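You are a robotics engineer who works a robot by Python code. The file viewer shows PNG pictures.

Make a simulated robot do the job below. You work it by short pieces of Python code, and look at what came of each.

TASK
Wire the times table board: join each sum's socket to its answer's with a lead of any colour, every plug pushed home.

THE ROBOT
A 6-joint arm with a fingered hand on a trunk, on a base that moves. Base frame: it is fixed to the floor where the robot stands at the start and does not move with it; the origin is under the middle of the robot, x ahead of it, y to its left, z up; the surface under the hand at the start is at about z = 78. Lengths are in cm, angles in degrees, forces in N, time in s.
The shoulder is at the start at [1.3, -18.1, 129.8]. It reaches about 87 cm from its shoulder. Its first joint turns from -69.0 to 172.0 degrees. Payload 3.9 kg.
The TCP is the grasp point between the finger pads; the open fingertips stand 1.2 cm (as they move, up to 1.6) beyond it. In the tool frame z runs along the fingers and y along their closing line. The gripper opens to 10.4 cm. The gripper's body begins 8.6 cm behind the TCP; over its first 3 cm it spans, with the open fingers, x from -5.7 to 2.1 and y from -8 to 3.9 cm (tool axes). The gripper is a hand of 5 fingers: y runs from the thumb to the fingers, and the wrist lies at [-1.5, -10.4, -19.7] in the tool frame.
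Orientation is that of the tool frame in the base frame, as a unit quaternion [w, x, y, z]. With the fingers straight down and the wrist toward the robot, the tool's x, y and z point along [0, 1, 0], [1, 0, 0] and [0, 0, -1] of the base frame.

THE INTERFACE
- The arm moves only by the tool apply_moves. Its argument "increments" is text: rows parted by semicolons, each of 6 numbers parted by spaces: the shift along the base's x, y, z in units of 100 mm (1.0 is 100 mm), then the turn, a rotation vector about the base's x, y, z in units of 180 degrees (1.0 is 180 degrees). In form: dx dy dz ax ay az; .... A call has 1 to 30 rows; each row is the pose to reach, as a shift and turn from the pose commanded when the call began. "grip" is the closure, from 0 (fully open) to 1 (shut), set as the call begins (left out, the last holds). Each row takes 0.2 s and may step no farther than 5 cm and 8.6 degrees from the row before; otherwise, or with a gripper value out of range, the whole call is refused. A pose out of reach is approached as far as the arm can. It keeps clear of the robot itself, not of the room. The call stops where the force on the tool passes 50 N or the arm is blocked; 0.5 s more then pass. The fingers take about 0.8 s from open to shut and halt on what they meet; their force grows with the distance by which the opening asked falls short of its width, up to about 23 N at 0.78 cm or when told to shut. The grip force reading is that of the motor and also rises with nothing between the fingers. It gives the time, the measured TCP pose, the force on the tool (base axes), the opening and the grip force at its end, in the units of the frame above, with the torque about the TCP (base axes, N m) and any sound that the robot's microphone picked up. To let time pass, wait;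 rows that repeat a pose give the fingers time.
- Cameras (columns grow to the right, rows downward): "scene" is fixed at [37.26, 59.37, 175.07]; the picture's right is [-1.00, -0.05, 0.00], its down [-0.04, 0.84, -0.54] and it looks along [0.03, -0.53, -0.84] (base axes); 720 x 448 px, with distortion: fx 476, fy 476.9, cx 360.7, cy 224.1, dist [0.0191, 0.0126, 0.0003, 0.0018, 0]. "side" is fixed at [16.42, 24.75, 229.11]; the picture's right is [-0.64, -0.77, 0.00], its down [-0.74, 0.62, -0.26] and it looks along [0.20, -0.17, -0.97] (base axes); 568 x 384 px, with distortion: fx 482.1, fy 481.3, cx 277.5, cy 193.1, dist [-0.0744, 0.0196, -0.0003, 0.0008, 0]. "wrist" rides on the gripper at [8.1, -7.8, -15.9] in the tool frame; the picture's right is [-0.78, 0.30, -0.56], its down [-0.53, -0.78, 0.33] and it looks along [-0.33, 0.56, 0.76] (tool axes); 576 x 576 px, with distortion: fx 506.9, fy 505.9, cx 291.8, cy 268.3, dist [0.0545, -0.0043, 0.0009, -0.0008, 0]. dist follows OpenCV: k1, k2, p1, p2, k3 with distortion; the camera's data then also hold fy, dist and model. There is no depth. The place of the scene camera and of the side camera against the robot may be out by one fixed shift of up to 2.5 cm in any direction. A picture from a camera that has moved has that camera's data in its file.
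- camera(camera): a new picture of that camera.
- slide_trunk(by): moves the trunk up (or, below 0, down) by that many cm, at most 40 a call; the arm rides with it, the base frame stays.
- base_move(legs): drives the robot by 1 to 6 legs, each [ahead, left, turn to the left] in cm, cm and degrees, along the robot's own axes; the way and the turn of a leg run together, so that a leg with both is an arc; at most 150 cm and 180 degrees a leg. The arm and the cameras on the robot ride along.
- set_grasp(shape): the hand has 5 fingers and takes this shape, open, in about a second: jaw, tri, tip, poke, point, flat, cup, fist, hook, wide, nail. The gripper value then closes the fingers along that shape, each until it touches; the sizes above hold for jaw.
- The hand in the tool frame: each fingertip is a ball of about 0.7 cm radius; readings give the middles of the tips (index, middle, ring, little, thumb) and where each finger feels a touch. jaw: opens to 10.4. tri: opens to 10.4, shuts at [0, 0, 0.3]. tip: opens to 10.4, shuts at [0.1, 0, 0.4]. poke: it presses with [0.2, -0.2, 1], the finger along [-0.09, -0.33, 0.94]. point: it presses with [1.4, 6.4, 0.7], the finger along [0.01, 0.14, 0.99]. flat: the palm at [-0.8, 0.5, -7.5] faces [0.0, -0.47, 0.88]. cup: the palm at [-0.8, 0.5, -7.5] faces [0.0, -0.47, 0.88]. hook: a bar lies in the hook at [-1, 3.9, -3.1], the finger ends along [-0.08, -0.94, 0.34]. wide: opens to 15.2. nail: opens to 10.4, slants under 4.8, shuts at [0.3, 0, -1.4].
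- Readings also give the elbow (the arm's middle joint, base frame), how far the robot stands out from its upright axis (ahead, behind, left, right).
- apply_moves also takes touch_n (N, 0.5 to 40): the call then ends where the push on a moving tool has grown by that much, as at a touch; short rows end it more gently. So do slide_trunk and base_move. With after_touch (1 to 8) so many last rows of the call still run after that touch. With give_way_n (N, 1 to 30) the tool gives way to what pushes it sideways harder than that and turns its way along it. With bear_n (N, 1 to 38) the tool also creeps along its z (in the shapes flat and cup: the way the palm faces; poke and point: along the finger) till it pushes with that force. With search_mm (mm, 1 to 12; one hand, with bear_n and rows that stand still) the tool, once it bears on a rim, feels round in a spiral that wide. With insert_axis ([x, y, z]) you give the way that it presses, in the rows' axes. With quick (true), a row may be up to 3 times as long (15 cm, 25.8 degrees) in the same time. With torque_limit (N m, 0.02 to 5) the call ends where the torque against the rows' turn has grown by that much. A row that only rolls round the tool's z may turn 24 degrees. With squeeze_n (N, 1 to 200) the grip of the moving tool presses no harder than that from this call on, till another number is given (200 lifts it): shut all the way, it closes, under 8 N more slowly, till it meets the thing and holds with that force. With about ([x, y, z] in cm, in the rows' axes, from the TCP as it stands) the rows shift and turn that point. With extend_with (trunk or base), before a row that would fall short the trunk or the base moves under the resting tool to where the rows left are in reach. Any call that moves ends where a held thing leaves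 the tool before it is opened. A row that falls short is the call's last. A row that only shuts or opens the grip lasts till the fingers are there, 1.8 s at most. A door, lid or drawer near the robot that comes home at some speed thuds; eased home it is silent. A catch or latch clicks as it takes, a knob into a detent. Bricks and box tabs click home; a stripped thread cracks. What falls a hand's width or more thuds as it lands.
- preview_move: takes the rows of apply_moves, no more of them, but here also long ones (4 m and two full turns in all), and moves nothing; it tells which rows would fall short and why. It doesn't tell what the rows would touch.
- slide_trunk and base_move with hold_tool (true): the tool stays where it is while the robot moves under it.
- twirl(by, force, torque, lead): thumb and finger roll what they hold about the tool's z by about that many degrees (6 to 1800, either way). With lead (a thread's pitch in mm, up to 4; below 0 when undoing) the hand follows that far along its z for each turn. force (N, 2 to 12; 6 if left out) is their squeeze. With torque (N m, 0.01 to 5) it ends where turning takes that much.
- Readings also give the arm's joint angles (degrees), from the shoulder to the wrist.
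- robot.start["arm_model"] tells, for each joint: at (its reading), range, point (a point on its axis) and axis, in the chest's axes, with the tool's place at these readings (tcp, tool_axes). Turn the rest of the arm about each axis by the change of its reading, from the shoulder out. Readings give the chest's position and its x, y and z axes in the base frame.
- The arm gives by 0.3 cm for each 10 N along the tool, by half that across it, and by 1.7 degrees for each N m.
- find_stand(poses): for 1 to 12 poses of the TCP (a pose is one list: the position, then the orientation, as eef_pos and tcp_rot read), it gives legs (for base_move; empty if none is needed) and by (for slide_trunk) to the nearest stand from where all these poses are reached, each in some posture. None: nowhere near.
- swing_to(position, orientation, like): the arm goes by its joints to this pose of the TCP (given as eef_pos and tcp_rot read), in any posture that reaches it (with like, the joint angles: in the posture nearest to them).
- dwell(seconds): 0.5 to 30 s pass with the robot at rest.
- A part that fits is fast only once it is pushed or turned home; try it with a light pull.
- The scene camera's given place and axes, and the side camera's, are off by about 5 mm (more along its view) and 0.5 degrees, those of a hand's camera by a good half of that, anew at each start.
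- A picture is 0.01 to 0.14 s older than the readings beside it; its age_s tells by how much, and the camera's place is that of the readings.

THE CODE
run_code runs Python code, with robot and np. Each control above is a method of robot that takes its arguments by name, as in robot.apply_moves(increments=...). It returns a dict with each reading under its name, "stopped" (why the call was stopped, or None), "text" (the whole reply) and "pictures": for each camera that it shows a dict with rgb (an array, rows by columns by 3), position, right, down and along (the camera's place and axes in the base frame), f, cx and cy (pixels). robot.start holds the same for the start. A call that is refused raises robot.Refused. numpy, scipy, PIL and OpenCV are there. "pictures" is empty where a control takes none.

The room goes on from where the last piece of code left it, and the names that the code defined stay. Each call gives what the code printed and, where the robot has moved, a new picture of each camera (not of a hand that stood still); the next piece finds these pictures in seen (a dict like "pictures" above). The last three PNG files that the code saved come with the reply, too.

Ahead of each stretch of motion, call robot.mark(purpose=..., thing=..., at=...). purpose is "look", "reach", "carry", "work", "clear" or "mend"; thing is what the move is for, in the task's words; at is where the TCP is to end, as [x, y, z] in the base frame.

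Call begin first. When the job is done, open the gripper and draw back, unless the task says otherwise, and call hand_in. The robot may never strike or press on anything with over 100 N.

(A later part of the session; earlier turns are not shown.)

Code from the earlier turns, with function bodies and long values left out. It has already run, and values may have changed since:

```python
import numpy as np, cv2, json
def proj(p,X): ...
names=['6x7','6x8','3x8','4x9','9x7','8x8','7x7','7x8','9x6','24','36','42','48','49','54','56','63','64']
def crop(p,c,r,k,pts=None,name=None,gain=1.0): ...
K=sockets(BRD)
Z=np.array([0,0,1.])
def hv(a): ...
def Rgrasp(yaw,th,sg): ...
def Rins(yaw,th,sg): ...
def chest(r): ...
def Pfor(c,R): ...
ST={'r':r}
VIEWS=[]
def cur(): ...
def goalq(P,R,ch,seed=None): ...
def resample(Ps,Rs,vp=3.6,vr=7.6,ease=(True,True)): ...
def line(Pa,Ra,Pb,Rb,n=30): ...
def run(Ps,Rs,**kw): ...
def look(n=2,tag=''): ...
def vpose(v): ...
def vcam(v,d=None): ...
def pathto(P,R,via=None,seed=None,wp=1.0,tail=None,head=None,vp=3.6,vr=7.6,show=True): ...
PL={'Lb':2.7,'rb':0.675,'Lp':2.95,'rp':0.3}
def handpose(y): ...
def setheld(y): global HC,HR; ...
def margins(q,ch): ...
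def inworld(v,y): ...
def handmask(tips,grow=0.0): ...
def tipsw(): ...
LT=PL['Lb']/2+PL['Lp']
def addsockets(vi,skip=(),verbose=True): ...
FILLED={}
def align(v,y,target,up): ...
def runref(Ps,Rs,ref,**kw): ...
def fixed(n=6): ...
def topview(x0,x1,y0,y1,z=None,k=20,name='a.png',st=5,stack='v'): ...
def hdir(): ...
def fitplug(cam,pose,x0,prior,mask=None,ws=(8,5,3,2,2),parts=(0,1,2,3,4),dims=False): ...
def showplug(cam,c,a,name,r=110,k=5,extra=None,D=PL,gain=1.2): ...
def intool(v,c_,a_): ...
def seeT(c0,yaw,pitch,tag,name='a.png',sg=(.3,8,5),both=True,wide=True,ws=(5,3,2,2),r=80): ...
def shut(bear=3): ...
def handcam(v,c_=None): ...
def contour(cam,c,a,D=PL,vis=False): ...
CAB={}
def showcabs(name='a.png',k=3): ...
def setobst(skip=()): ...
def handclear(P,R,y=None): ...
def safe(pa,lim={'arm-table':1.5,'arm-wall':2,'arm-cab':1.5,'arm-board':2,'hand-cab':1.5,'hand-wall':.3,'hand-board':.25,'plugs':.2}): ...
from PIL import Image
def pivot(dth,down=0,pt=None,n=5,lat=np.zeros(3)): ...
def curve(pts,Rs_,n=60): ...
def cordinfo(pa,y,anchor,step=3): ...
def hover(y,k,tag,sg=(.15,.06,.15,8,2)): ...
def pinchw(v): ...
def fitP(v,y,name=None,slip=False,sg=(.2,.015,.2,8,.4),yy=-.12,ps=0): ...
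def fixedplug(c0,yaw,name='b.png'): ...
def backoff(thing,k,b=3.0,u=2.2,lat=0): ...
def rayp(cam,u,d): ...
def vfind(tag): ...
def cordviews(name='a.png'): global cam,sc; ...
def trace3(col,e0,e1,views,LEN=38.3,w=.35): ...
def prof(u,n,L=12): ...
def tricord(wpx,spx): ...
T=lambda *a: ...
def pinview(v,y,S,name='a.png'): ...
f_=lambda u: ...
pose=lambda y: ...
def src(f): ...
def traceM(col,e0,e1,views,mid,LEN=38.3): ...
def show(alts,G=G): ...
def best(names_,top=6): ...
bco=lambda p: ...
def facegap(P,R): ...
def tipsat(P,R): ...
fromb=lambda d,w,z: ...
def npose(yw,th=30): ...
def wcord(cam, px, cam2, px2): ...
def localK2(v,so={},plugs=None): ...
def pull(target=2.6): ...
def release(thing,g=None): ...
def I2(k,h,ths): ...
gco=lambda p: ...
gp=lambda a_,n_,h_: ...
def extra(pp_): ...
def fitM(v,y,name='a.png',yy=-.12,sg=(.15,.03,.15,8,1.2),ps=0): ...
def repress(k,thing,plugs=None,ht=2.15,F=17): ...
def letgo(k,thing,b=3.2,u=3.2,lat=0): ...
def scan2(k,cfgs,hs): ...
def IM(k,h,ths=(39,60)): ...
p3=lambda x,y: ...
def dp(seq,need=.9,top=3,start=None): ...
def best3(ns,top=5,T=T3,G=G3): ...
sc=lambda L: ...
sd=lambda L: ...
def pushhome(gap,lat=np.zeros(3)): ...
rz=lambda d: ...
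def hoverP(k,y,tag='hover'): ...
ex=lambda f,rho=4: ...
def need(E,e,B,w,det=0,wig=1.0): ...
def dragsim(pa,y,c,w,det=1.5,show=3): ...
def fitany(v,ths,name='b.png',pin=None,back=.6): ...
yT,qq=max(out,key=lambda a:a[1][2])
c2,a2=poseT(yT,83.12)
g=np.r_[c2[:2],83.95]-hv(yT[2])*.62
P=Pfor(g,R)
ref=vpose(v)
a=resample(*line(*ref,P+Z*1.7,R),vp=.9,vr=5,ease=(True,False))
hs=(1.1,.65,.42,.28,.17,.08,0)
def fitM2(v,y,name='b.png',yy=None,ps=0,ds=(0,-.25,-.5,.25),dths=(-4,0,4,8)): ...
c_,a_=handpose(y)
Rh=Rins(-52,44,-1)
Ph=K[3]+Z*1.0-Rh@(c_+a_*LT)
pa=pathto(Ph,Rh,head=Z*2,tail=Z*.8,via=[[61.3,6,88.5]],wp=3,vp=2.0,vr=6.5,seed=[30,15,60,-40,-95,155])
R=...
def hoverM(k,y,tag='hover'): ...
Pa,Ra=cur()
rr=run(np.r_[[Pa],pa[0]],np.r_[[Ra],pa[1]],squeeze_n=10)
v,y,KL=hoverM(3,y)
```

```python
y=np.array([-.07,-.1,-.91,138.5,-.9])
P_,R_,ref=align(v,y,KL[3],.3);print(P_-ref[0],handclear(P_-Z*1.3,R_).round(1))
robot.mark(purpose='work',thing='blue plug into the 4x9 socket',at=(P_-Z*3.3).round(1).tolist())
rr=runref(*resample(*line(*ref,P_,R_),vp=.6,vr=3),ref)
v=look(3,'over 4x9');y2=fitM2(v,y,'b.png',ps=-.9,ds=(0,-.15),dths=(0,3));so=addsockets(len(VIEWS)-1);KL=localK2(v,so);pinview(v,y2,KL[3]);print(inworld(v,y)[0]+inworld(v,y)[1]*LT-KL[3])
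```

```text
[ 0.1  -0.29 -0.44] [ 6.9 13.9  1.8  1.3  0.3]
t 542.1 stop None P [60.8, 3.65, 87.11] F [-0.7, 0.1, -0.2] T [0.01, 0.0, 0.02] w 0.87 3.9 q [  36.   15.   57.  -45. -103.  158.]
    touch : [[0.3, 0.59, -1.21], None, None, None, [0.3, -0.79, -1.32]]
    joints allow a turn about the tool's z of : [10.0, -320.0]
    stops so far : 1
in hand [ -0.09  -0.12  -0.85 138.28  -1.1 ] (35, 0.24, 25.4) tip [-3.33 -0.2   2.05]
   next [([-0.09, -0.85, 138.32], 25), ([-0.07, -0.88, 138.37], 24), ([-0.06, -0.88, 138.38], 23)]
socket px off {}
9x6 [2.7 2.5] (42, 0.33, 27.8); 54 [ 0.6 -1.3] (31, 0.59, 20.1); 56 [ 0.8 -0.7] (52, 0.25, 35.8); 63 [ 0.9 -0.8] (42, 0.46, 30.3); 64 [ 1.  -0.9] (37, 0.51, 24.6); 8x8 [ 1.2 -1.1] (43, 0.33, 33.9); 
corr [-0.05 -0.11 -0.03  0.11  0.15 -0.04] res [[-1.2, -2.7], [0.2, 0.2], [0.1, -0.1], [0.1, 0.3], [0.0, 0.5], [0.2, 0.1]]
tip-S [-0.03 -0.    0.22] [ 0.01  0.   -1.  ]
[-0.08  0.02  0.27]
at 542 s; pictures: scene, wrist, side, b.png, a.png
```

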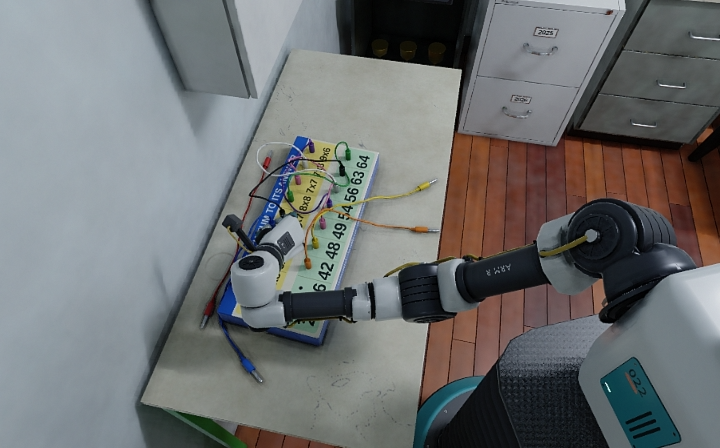

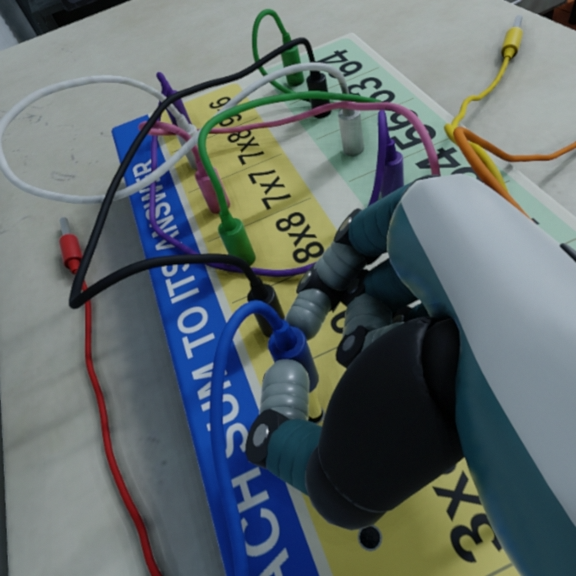

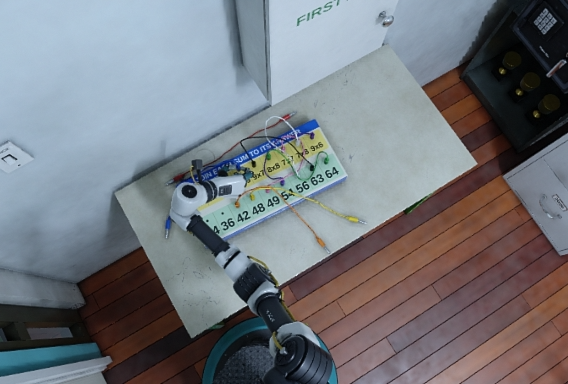

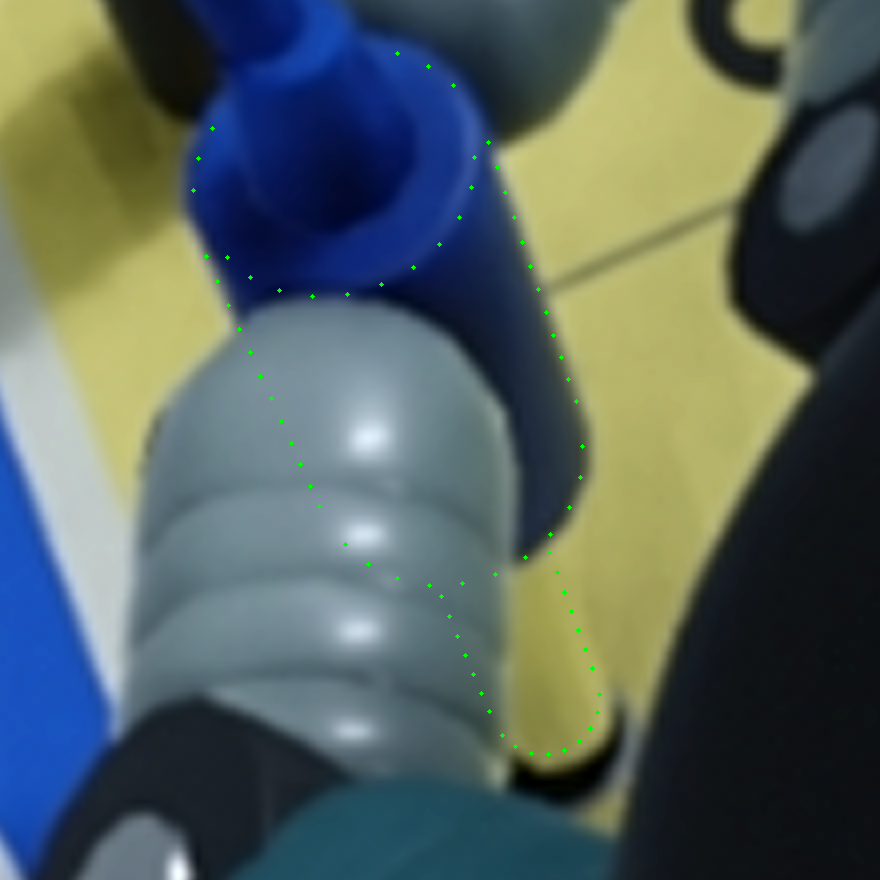

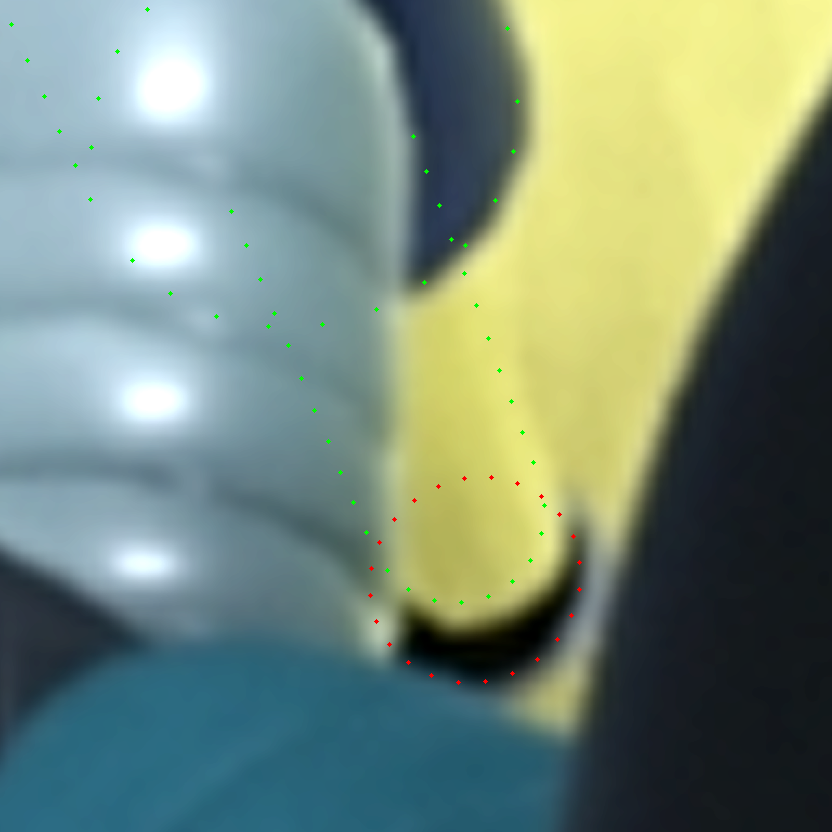

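```python
y=y2;Pa,Ra=vpose(v)
rr=runref([Pa-Z*h for h in np.arange(1,11)*.14],[Ra]*10,(Pa,Ra),touch_n=3)
if not rr['stopped']:
    Ps,Rs=pivot(18,down=.45,n=6);print(handclear(Ps[-1],Rs[-1]).round(1),handclear(Ps[-1]-Z*1.8,Rs[-1]).round(1))
    rr=run(Ps,Rs,touch_n=5)
v=look(3,'in 4x9');so=addsockets(len(VIEWS)-1,skip=(3,));KL=localK2(v,so);print(tipsw()[[0,4]],KL[3]);t_=ST['r']['touch'];Pv,Rv=vpose(v);print('pinch',Pv+Rv@np.mean([t_[0],t_[4]],0))
cam=vcam(v);o,(x0,y0,kk)=crop(cam,proj(cam,K[3]+Z*2.5),70,6,gain=1.5)
X,_,I,V=contour(cam,KL[3]+Z*(1.35+1.4),-Z,PL,True)
for u in proj(cam,X[V]):cv2.circle(o,(int(round((u[0]-x0+.5)*kk-.5)),int(round((u[1]-y0+.5)*kk-.5))),2,(0,255,0),-1)
Image.fromarray(o).save('a.png')
```

```text
t 544.6 stop None P [60.69, 3.55, 85.91] F [0.7, -0.6, 2.6] T [0.0, 0.02, 0.01] w 0.93 7.8 q [  36.   15.   55.  -45. -101.  160.]
    touch : [[0.15, 0.61, -1.16], None, None, None, [0.28, -0.83, -1.14]]
    joints allow a turn about the tool's z of : [10.0, -320.0]
    stops so far : 1
[ 7.8 10.   2.8  2.4  0.9] [ 6.  10.   1.   2.   0.8]
t 546.2 stop None P [60.47, 3.84, 85.33] F [1.4, 0.9, 2.5] T [0.01, -0.02, 0.01] w 0.87 9.9 q [  41.   18.   52.  -32. -108.  148.]
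    touch : [[0.09, 0.65, -1.0], None, None, None, [0.21, -0.78, -0.97]]
    joints allow a turn about the tool's z of : [20.0, -310.0]
    stops so far : 1
socket px off {}
54 [1.7 0.8] (48, 0.38, 36.1); 7x7 [1.3 1.3] (51, 0.23, 41.8); 56 [1.3 0.7] (51, 0.47, 34.3); 7x8 [0.8 0.9] (39, 0.46, 24.5); 63 [1.  0.9] (44, 0.48, 29.1); 8x8 [1.4 0.8] (44, 0.43, 29.9); 9x7 [1.2 1.8] (49, 0.25, 40.1); 
corr [ 0.    0.09  0.02  0.05  0.03 -0.01] res [[-0.2, 0.1], [-0.2, -0.3], [0.0, 0.2], [0.2, 0.0], [0.1, -0.1], [-0.1, 0.4], [0.2, -0.3]]
[[59.34  3.48 86.65]
 [61.21  5.08 86.73]] [60.46  4.58 83.14]
pinch [60.36  4.5  86.23]
at 546 s; pictures: scene, wrist, side, a.png
```

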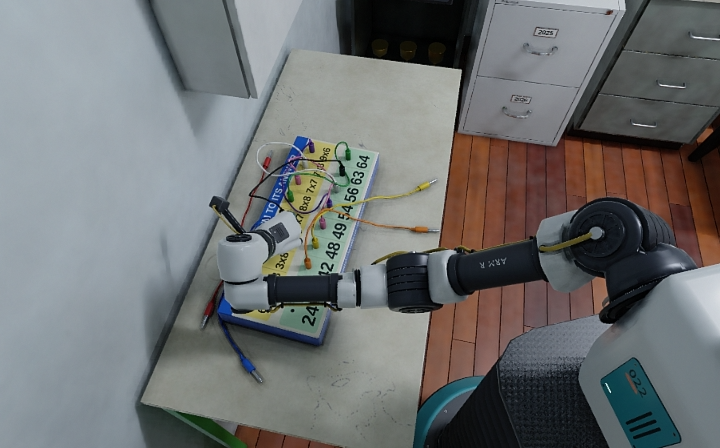

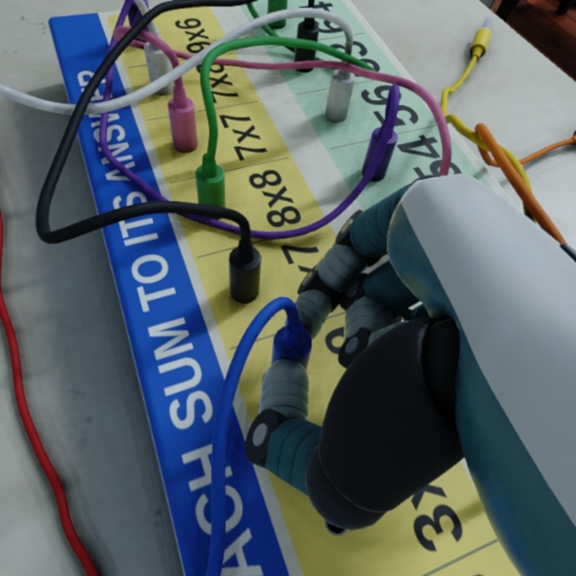

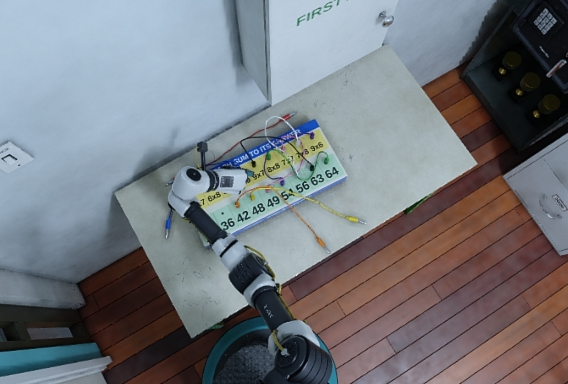

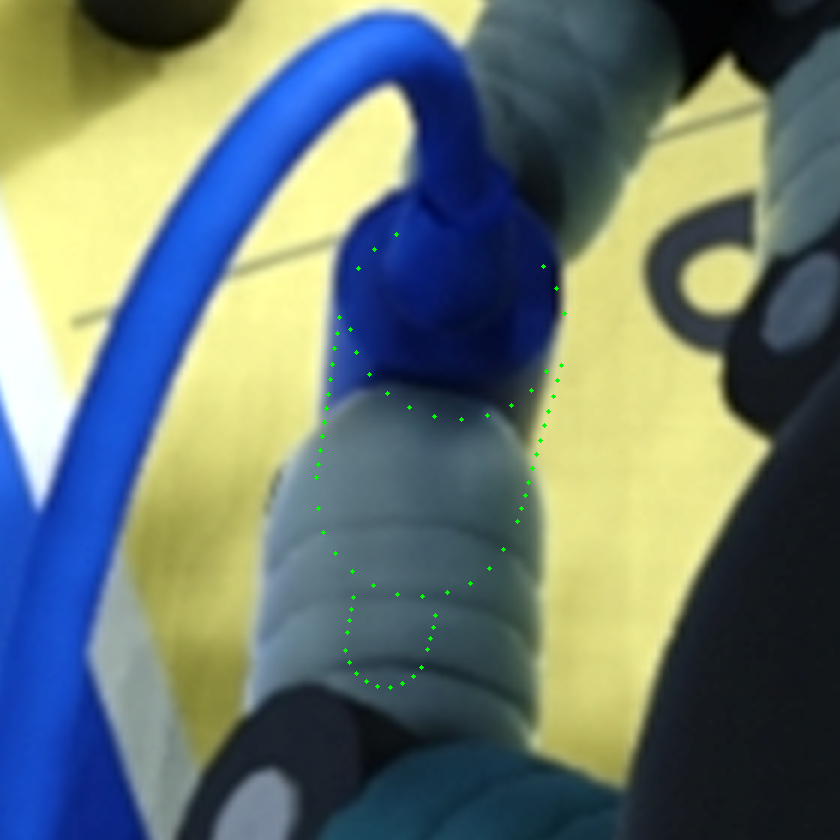

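```python
robot.mark(purpose='work',thing='blue plug home in the 4x9 socket',at=(cur()[0]-Z*2).round(1).tolist())
ok=pushhome(1.8,lat=np.array([.1,.08,0]))
v=look(3,'pressed 4x9');cam=vcam(v);KL=localK2(v,{});o,(x0,y0,kk)=crop(cam,proj(cam,K[3]+Z*1.5),70,6,gain=1.5)
X,_,I,V=contour(cam,KL[3]+Z*1.35,-Z,PL,True)
for u in proj(cam,X[V]):cv2.circle(o,(int(round((u[0]-x0+.5)*kk-.5)),int(round((u[1]-y0+.5)*kk-.5))),2,(0,255,0),-1)
Image.fromarray(o).save('a.png')
```

```text
t 549.1 stop None P [60.65, 4.05, 83.41] F [-1.0, 2.4, 13.4] T [-0.03, 0.02, 0.0] w 0.88 20.2 q [  42.   17.   48.  -32. -104.  151.]
    touch : [[0.23, 0.56, -0.88], None, None, None, [0.05, -0.82, -0.93]]
    joints allow a turn about the tool's z of : [20.0, -310.0]
    heard : snap
    stops so far : 1
t 549.8 stop None P [60.65, 4.01, 83.54] F [-2.2, 3.1, 16.7] T [0.05, 0.01, -0.01] w 0.92 19.7 q [  42.   17.   48.  -32. -104.  151.]
    touch : [[0.17, 0.6, -0.93], None, None, None, [0.11, -0.77, -1.02]]
    joints allow a turn about the tool's z of : [20.0, -310.0]
    stops so far : 1
pushed 1.79 heard ['snap', None] tips z [85.04 85.08]
54 [1.1 1.4] (47, 0.5, 32.3); 7x7 [1.5 1.7] (47, 0.25, 40.3); 56 [0.9 1. ] (52, 0.26, 33.7); 7x8 [0.8 2.1] (43, 0.49, 27.8); 8x8 [1.7 1. ] (43, 0.27, 29.9); 9x7 [1.5 1.7] (48, 0.25, 37.8); 
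corr [-0.03  0.05 -0.03  0.09  0.02  0.03] res [[-0.0, -0.2], [-0.2, -0.1], [0.0, 0.3], [0.4, -0.4], [-0.3, 0.6], [0.1, -0.2]]
at 550 s; pictures: scene, wrist, side, a.png
```

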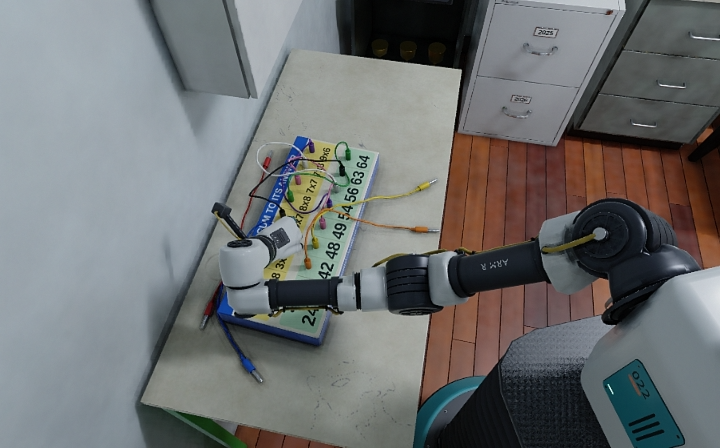

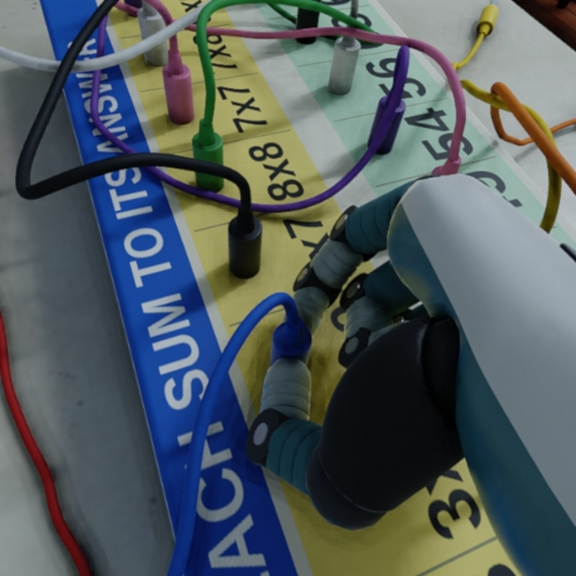

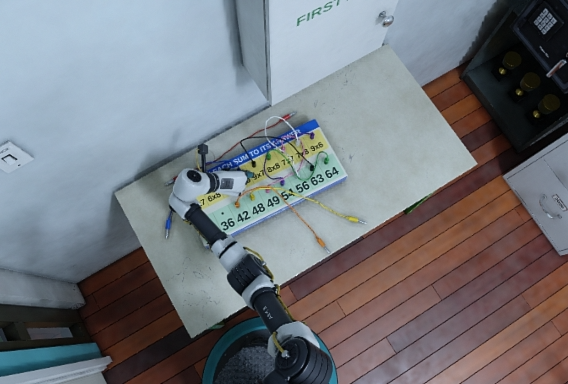

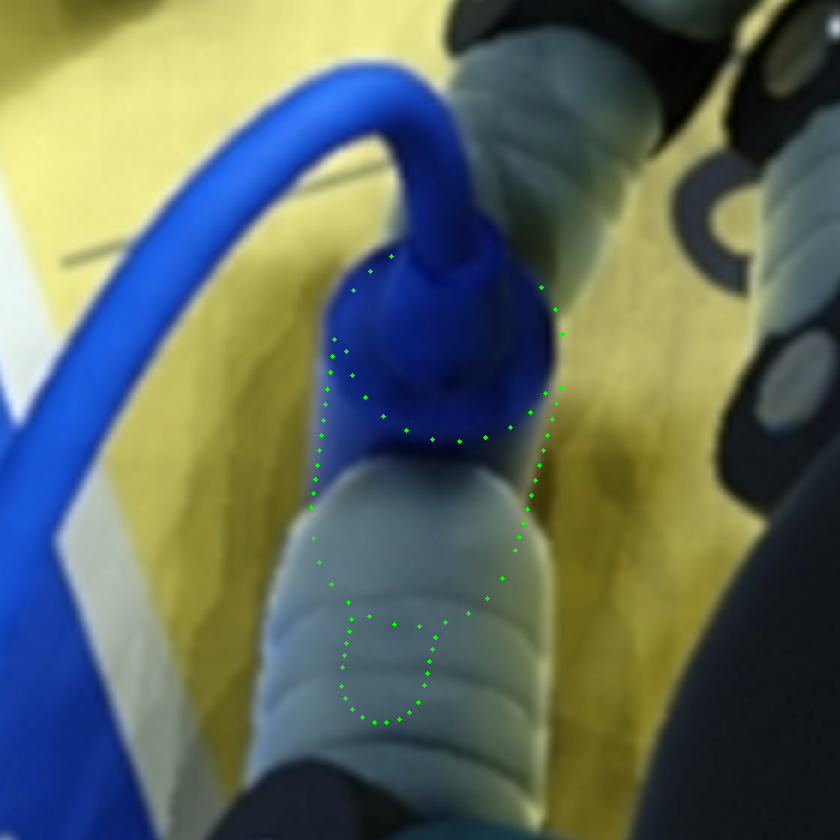

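```python
Pa,Ra=cur();print([handclear(Pa+(-hdir()*2.6+Z*4.2)*s,Ra)[2:].round(1).tolist() for s in(0,.33,.66,1)])
FILLED[3]='blue';setheld(None)
v=letgo(3,'blue plug in 4x9',b=2.6,u=4.2)
fixed();topview(35,85,-10,50,k=15,stack='h',name='c.png');bn=fixedplug([63.5,32,78.8],125)
```

```text
[[1.0, 2.1, 0.8], [2.4, 2.7, 0.8], [3.8, 2.8, 1.0], [5.2, 3.0, 1.3]]
t 550.7 stop None P [60.62, 3.9, 83.16] F [-0.9, -0.1, -0.8] T [0.01, 0.02, -0.01] w 2.55 0.0 q [  42.   17.   48.  -31. -105.  150.]
    joints allow a turn about the tool's z of : [20.0, -310.0]
    stops so far : 1
t 552.1 stop None P [59.05, 5.99, 87.29] F [1.0, 0.1, 0.4] T [-0.03, 0.02, 0.01] w 2.42 0.1 q [  39.   17.   61.  -33. -114.  145.]
    joints allow a turn about the tool's z of : [0.0, -260.0]
    stops so far : 1
socket px off {}
54 [0.9 0.2] (48, 0.5, 33.8); 7x7 [1.2 0.3] (51, 0.26, 40.4); 56 [0.6 0.3] (51, 0.23, 37.5); 7x8 [ 0.8 -0.2] (40, 0.51, 23.8); 63 [0.6 0.8] (46, 0.48, 27.4); 8x8 [0.9 0.2] (48, 0.25, 32.6); 9x7 [0.8 0.6] (49, 0.26, 40.9); 
corr [-0.03  0.03 -0.01 -0.   -0.02 -0.03] res [[-0.1, 0.2], [-0.4, 0.0], [0.2, 0.0], [0.0, 0.5], [0.2, -0.5], [-0.0, 0.1], [0.1, -0.3]]
4x9 gap [ 0.02  0.02 -0.01] (49, 0.25, 38.1)
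scene [62.83 32.15 78.78] 126.4 (66, 0.55, 43.4)
side [62.85 32.08 78.78] 125.0 (62, 0.37, 46.2)
at 552 s; pictures: scene, wrist, side, a.png, c.png
```

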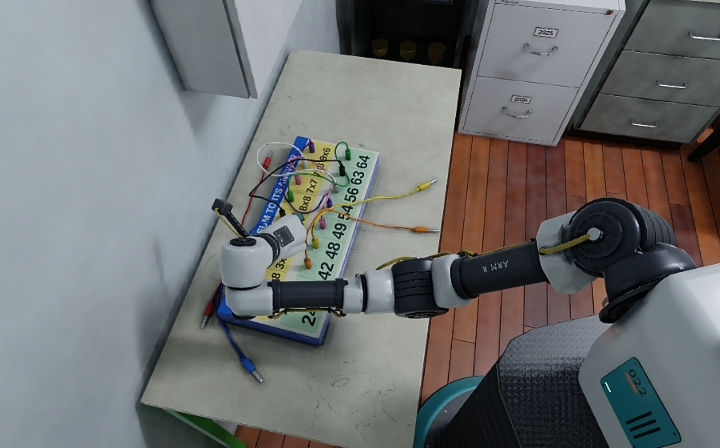

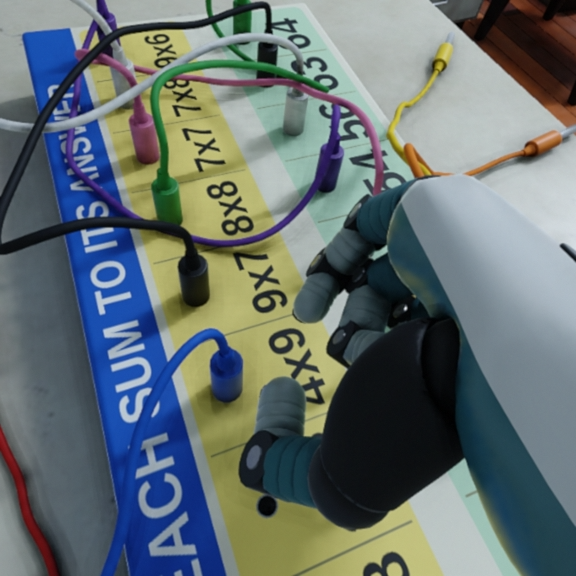

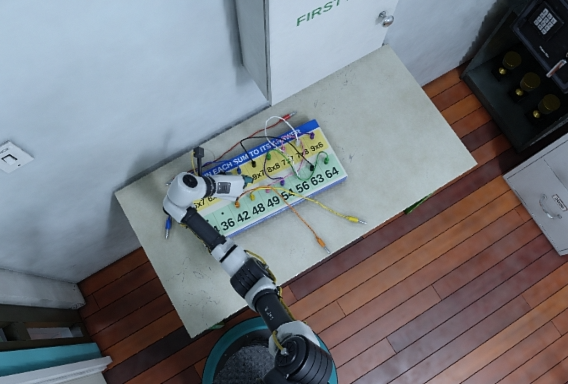

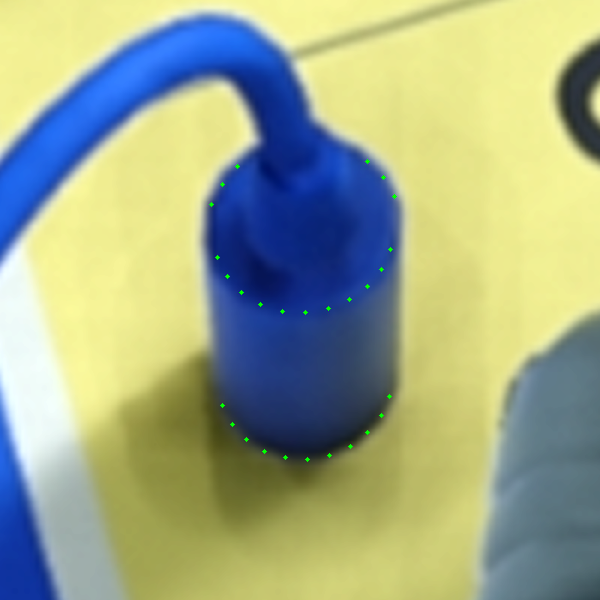

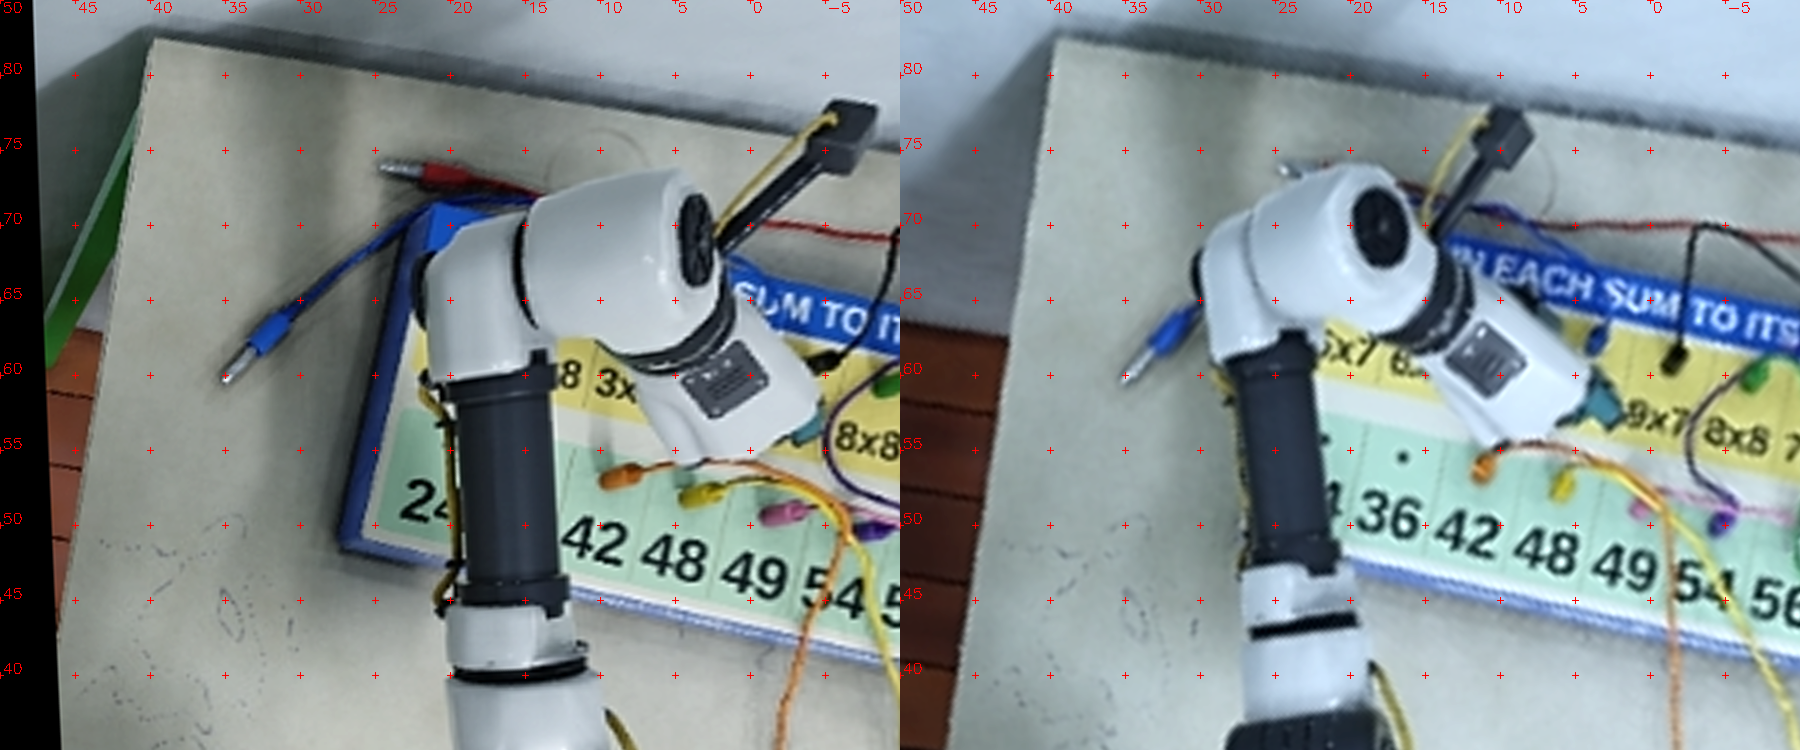

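```python
cbn=np.array([62.84,32.12,78.78]);wbn=125.7
CAB['blue']=curve([K[3]+Z*2.7,K[3]+np.array([.5,.5,5.5]),[64,7,88.5],[68.5,13,85.5],[70.5,20,82.5],[67,26.5,80.3],cbn-hv(wbn)*1.35+Z*.2],np.eye(3),45)[0];setobst();showcabs('a.png')
ch=chest(ST['r'])
for th in(30,26,22):
    R=Rgrasp(wbn,th,1);P_=Pfor(np.r_[cbn[:2],78.93]-hv(wbn)*.65,R);q=goalq(P_,R,ch);print(th,handclear(P_,R).round(1),q.round(),margins(q[None],ch)[0].round(1))
for h in(-28,-35,-42):
  for th in(22,28):
    for up in(5.8,1.8):
        R=Rins(h,th,1);P_=Pfor(K[10]+Z*up,R);q=goalq(P_,R,ch);print(h,th,up,handclear(P_,R)[2:].round(1),q.round(),margins(q[None],ch)[0][8:].round(1))
```

```text
30 [ 0.1 11.   0.1 10.6 -0.6] [ 38.  21.  59.  60. -76. -25.] [ 8.6 13.3 26.   3.6  0.1 11.  34.4  0.1  7.   0.3 38.9 76.1 58.6 29.6]
26 [ 0.1 11.3  0.7 10.9 -0.5] [ 36.  21.  63.  56. -75. -23.] [ 9.2 13.9 26.1  4.2  0.1 11.3 34.6  0.7  6.5  0.4 39.6 75.4 63.1 31.4]
22 [ 0.1 11.5  1.3 11.2 -0.3] [ 34.  20.  67.  52. -75. -23.] [ 9.7 14.6 26.3  4.7  0.1 11.5 34.8  1.3  5.9  0.6 40.2 74.8 67.  32.7]
-28 22 5.8 [5.2 2.6 2.1] [-21.  39. 115. -18. -24. -20.] [  9.3   2.6  28.9  23.6 115.1   4.2]
-28 22 1.8 [1.2 0.7 2.3] [-19.  32. 109. -20. -18. -24.] [  7.6   0.7  35.5  17.6 108.5   4.1]
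-28 28 5.8 [5.2 2.6 2.2] [-21.  42. 118.  -6. -29. -24.] [ 10.1   2.6  25.7  29.1 118.3   5.2]
-28 28 1.8 [1.2 0.7 2.2] [-19.  35. 113.  -5. -25. -32.] [  8.2   0.7  31.2  24.6 112.8   6.5]
-35 22 5.8 [5.2 2.9 2.6] [-17.  31. 116. -21. -31. -23.] [  7.3   2.9  28.   31.  116.    6.4]
-35 22 1.8 [1.2 1.2 2.7] [-17.  27. 109. -27. -24. -21.] [  6.2   1.2  35.4  23.9 108.6   6.1]
-35 28 5.8 [5.2 2.9 2.6] [-17.  34. 119. -10. -37. -26.] [  8.1   2.9  25.   36.8 119.    7.3]
-35 28 1.8 [1.2 1.2 2.6] [-16.  29. 113. -13. -30. -29.] [  6.7   1.2  31.4  30.4 112.6   8.1]
-42 22 5.8 [5.2 3.3 3. ] [-14.  24. 116. -26. -37. -25.] [  5.3   3.3  28.3  37.1 115.7   8.6]
-42 22 1.8 [1.2 1.7 3.1] [-14.  21. 108. -33. -30. -19.] [  4.4   1.7  36.   29.7 108.    8.5]
-42 28 5.8 [5.2 3.3 3. ] [-13.  27. 119. -16. -43. -27.] [  6.1   3.3  25.4  43.  118.6   9.3]
-42 28 1.8 [1.2 1.7 3.1] [-13.  23. 112. -20. -36. -26.] [  4.9   1.7  32.2  35.7 111.8   9.9]
at 552 s; pictures: a.png
```

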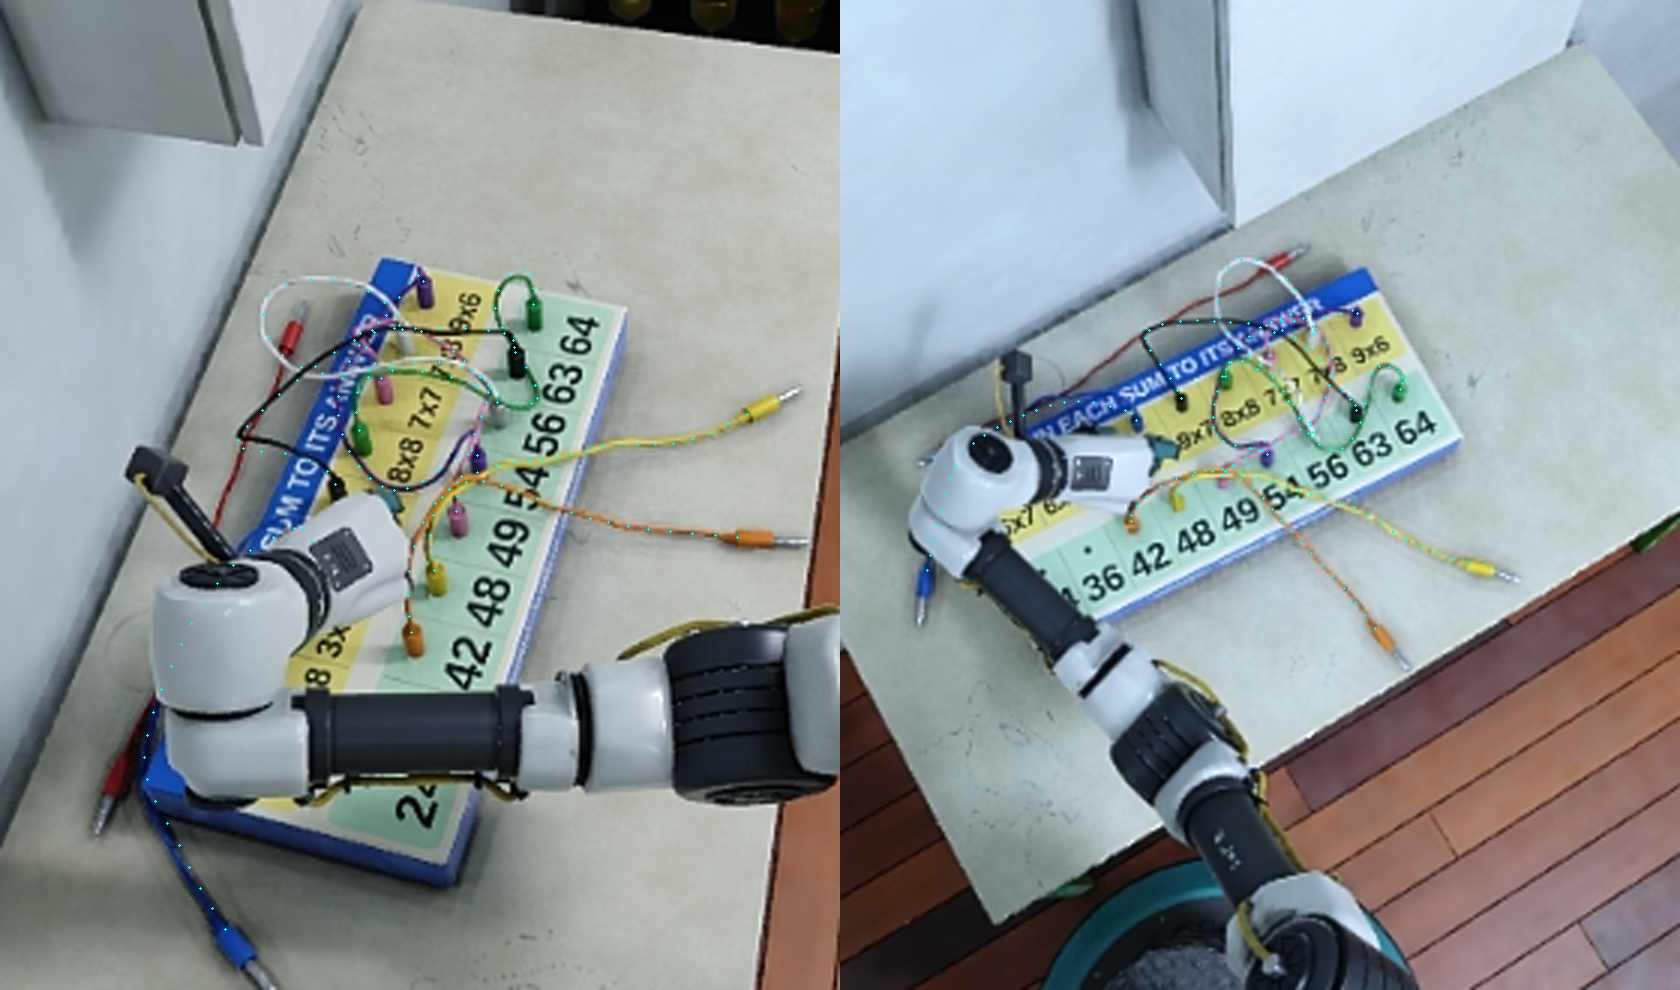

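```python
Rg=Rgrasp(wbn,25,1);Pg=Pfor(cbn-hv(wbn)*.65+Z*3.2,Rg)
pa=pathto(Pg,Rg,tail=Z*2.5,via=[[59,14,90],[61,26,89]],wp=1.5,seed=[36,21,63,56,-75,-23]);print(safe(pa));print(np.array([handclear(p,R) for p,R in zip(*pa)])[::2].round(1).tolist())
```

```text
q0 [  39.   17.   60.  -33. -114.  146.] q1 [ 35.  22.  74.  55. -81. -15.]
arm-table 9.9, arm-wall 13.7, arm-cab 22.3, arm-board 9.7, hand-table 5.7, hand-wall 11.3, hand-cab 21.5, hand-board 3.4, self 4.3, plugs 2.0, joint 1.5, -j6 81.3, elbow 60.2, det 26.3
[[59.0, 6.0, 87.3], [59.8, 9.2, 88.5], [59.6, 12.8, 89.6], [59.5, 16.6, 89.9], [59.9, 20.4, 89.7], [60.7, 24.0, 89.4], [61.6, 27.2, 88.4], [62.5, 29.8, 86.1]]
28 rows; preview: every row is in reach
True
[[9.9, 11.7, 4.9, 2.8, 1.2], [10.5, 12.3, 5.5, 3.3, 1.4], [11.4, 13.5, 6.3, 4.2, 2.1], [12.0, 14.8, 7.0, 5.1, 3.0], [12.3, 16.1, 7.3, 5.8, 4.0], [12.2, 17.2, 7.2, 6.5, 5.1], [12.0, 16.1, 7.0, 7.4, 6.4], [11.7, 14.9, 6.7, 8.8, 8.1], [11.4, 13.9, 6.4, 10.6, 8.9], [11.0, 13.2, 6.0, 12.8, 8.6], [10.1, 12.8, 6.1, 14.7, 7.8], [8.7, 12.4, 5.0, 14.7, 7.0], [6.7, 11.6, 3.9, 13.6, 5.1], [4.0, 11.3, 2.8, 12.4, 2.8]]
at 552 s; pictures: scene, wrist, side
```

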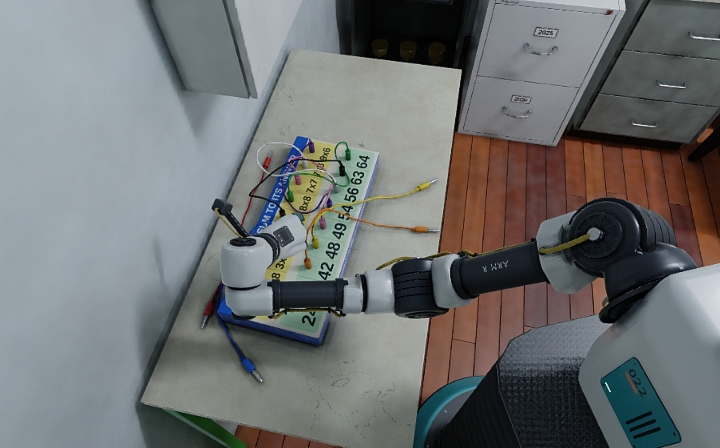

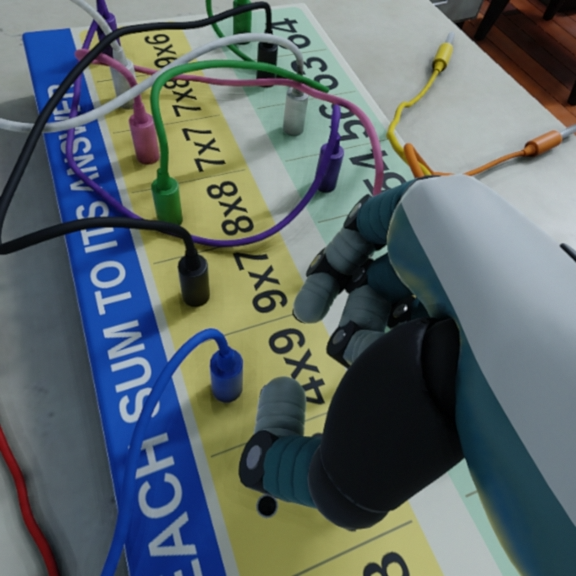

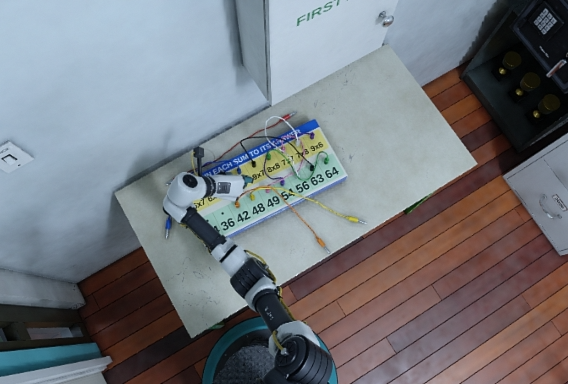

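```python
robot.mark(purpose='reach',thing='other plug of the blue lead',at=Pg.round(1).tolist())
rr=run(*pa)
c2,a2,yT=seeT(cbn,wbn,3,'blue near pre')
```

```text
t 558.1 stop None P [63.12, 32.21, 80.53] F [0.4, -0.5, 0.8] T [-0.02, 0.02, -0.02] w 2.42 0.1 q [ 35.  21.  70.  55. -79. -18.]
    joints allow a turn about the tool's z of : [120.0, -30.0]
    stops so far : 1
blue near pre plug [62.78 31.85 78.9 ] yaw 127.4 pitch 5.3 (37, 0.72, 17.7) in tool [-0.56 -0.27  1.48 30.73 -1.77]
at 558 s; pictures: scene, wrist, side, a.png
```

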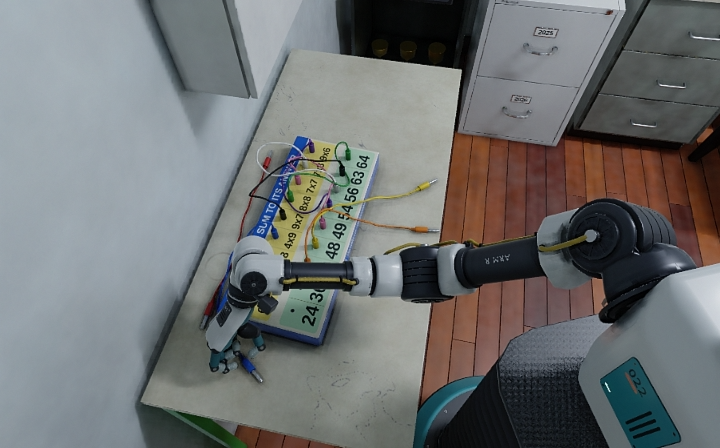

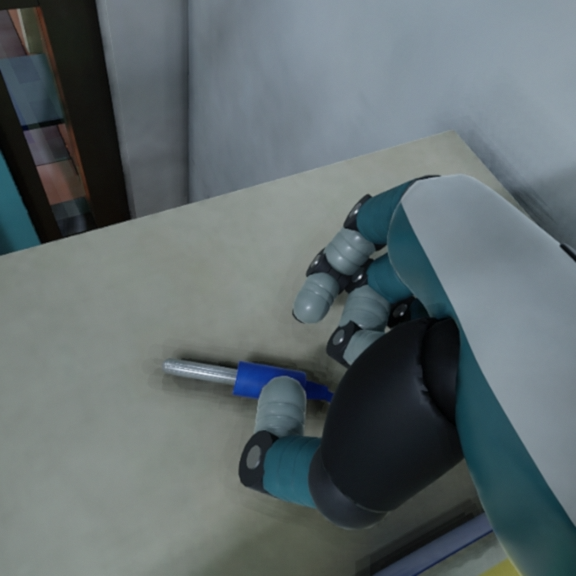

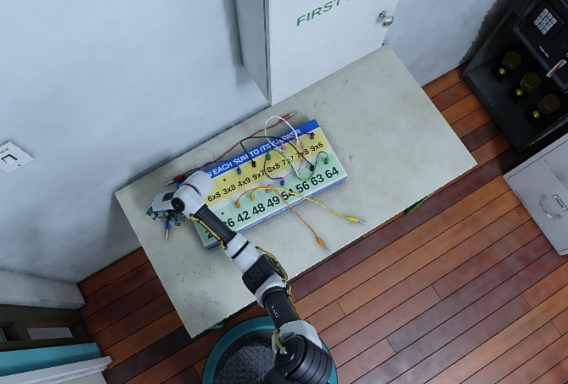

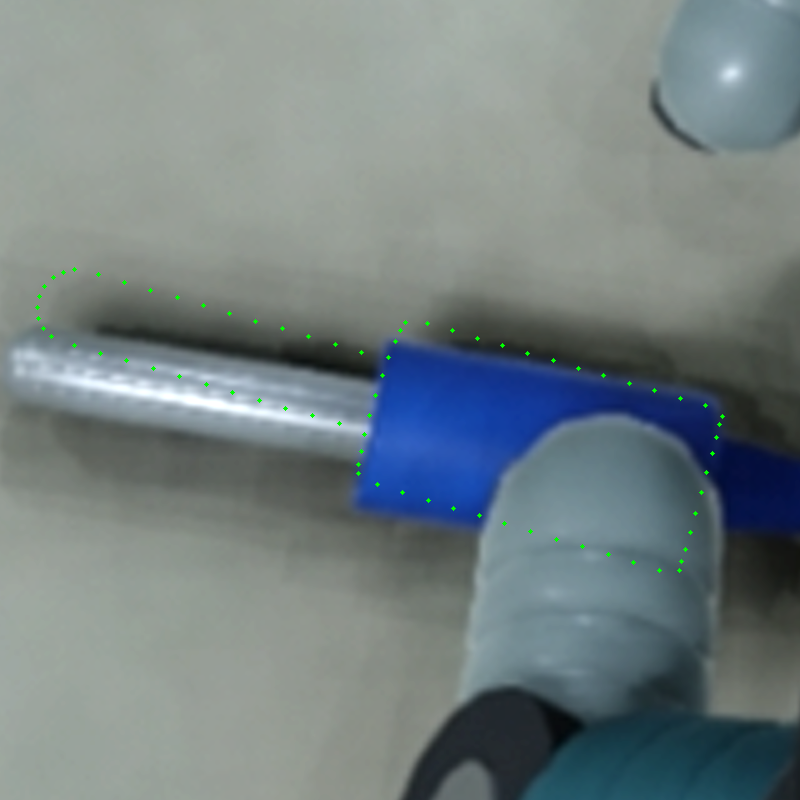

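```python
v=VIEWS[-1];c=vcam(v);mk=handmask(v['tips'],.06);fixed()
pose5=lambda y:(np.array(y[:3]),hv(y[3])*np.cos(np.radians(y[4]))-Z*np.sin(np.radians(y[4])))
res=[]
for w in(128,134,140):
  for pt in(-6,0,8,14):
    y0=np.array([62.6,31.9,78.8+.07*abs(pt),w,pt]);res.append(fitplug(c,pose5,y0,lambda z:(z-y0)/(.5,.5,.3,8,6),mk[0]|mk[1],(7,4,3,2,2)))
res.sort(key=lambda a:-a[1][2])
for r_ in res[:5]:print(r_[0],r_[1])
y5=res[0][0];c2,a2=pose5(y5);showplug(c,c2,a2,'a.png',90,5)
ims=[]
for nm in('scene','side'):
    cam=ST[nm];o,(x0,y0_,kk)=crop(cam,proj(cam,c2),28,14,gain=1.4)
    for u in proj(cam,contour(cam,c2,a2)[0]):cv2.circle(o,(int((u[0]-x0+.5)*kk),int((u[1]-y0_+.5)*kk)),2,(0,255,0),-1)
    ims.append(o)
Image.fromarray(np.hstack(ims)).save('b.png')
```

```text
[ 62.63  31.75  79.22 134.75   4.23] (64, 0.25, 55.6)
[ 62.63  31.75  79.21 134.73   4.23] (64, 0.24, 55.3)
[ 62.66  31.79  79.08 135.22   2.92] (64, 0.24, 55.2)
[ 62.65  31.77  79.15 135.15   3.02] (64, 0.24, 54.8)
[ 62.67  31.79  79.07 135.29   2.83] (64, 0.26, 54.8)
at 558 s; pictures: a.png, b.png
```

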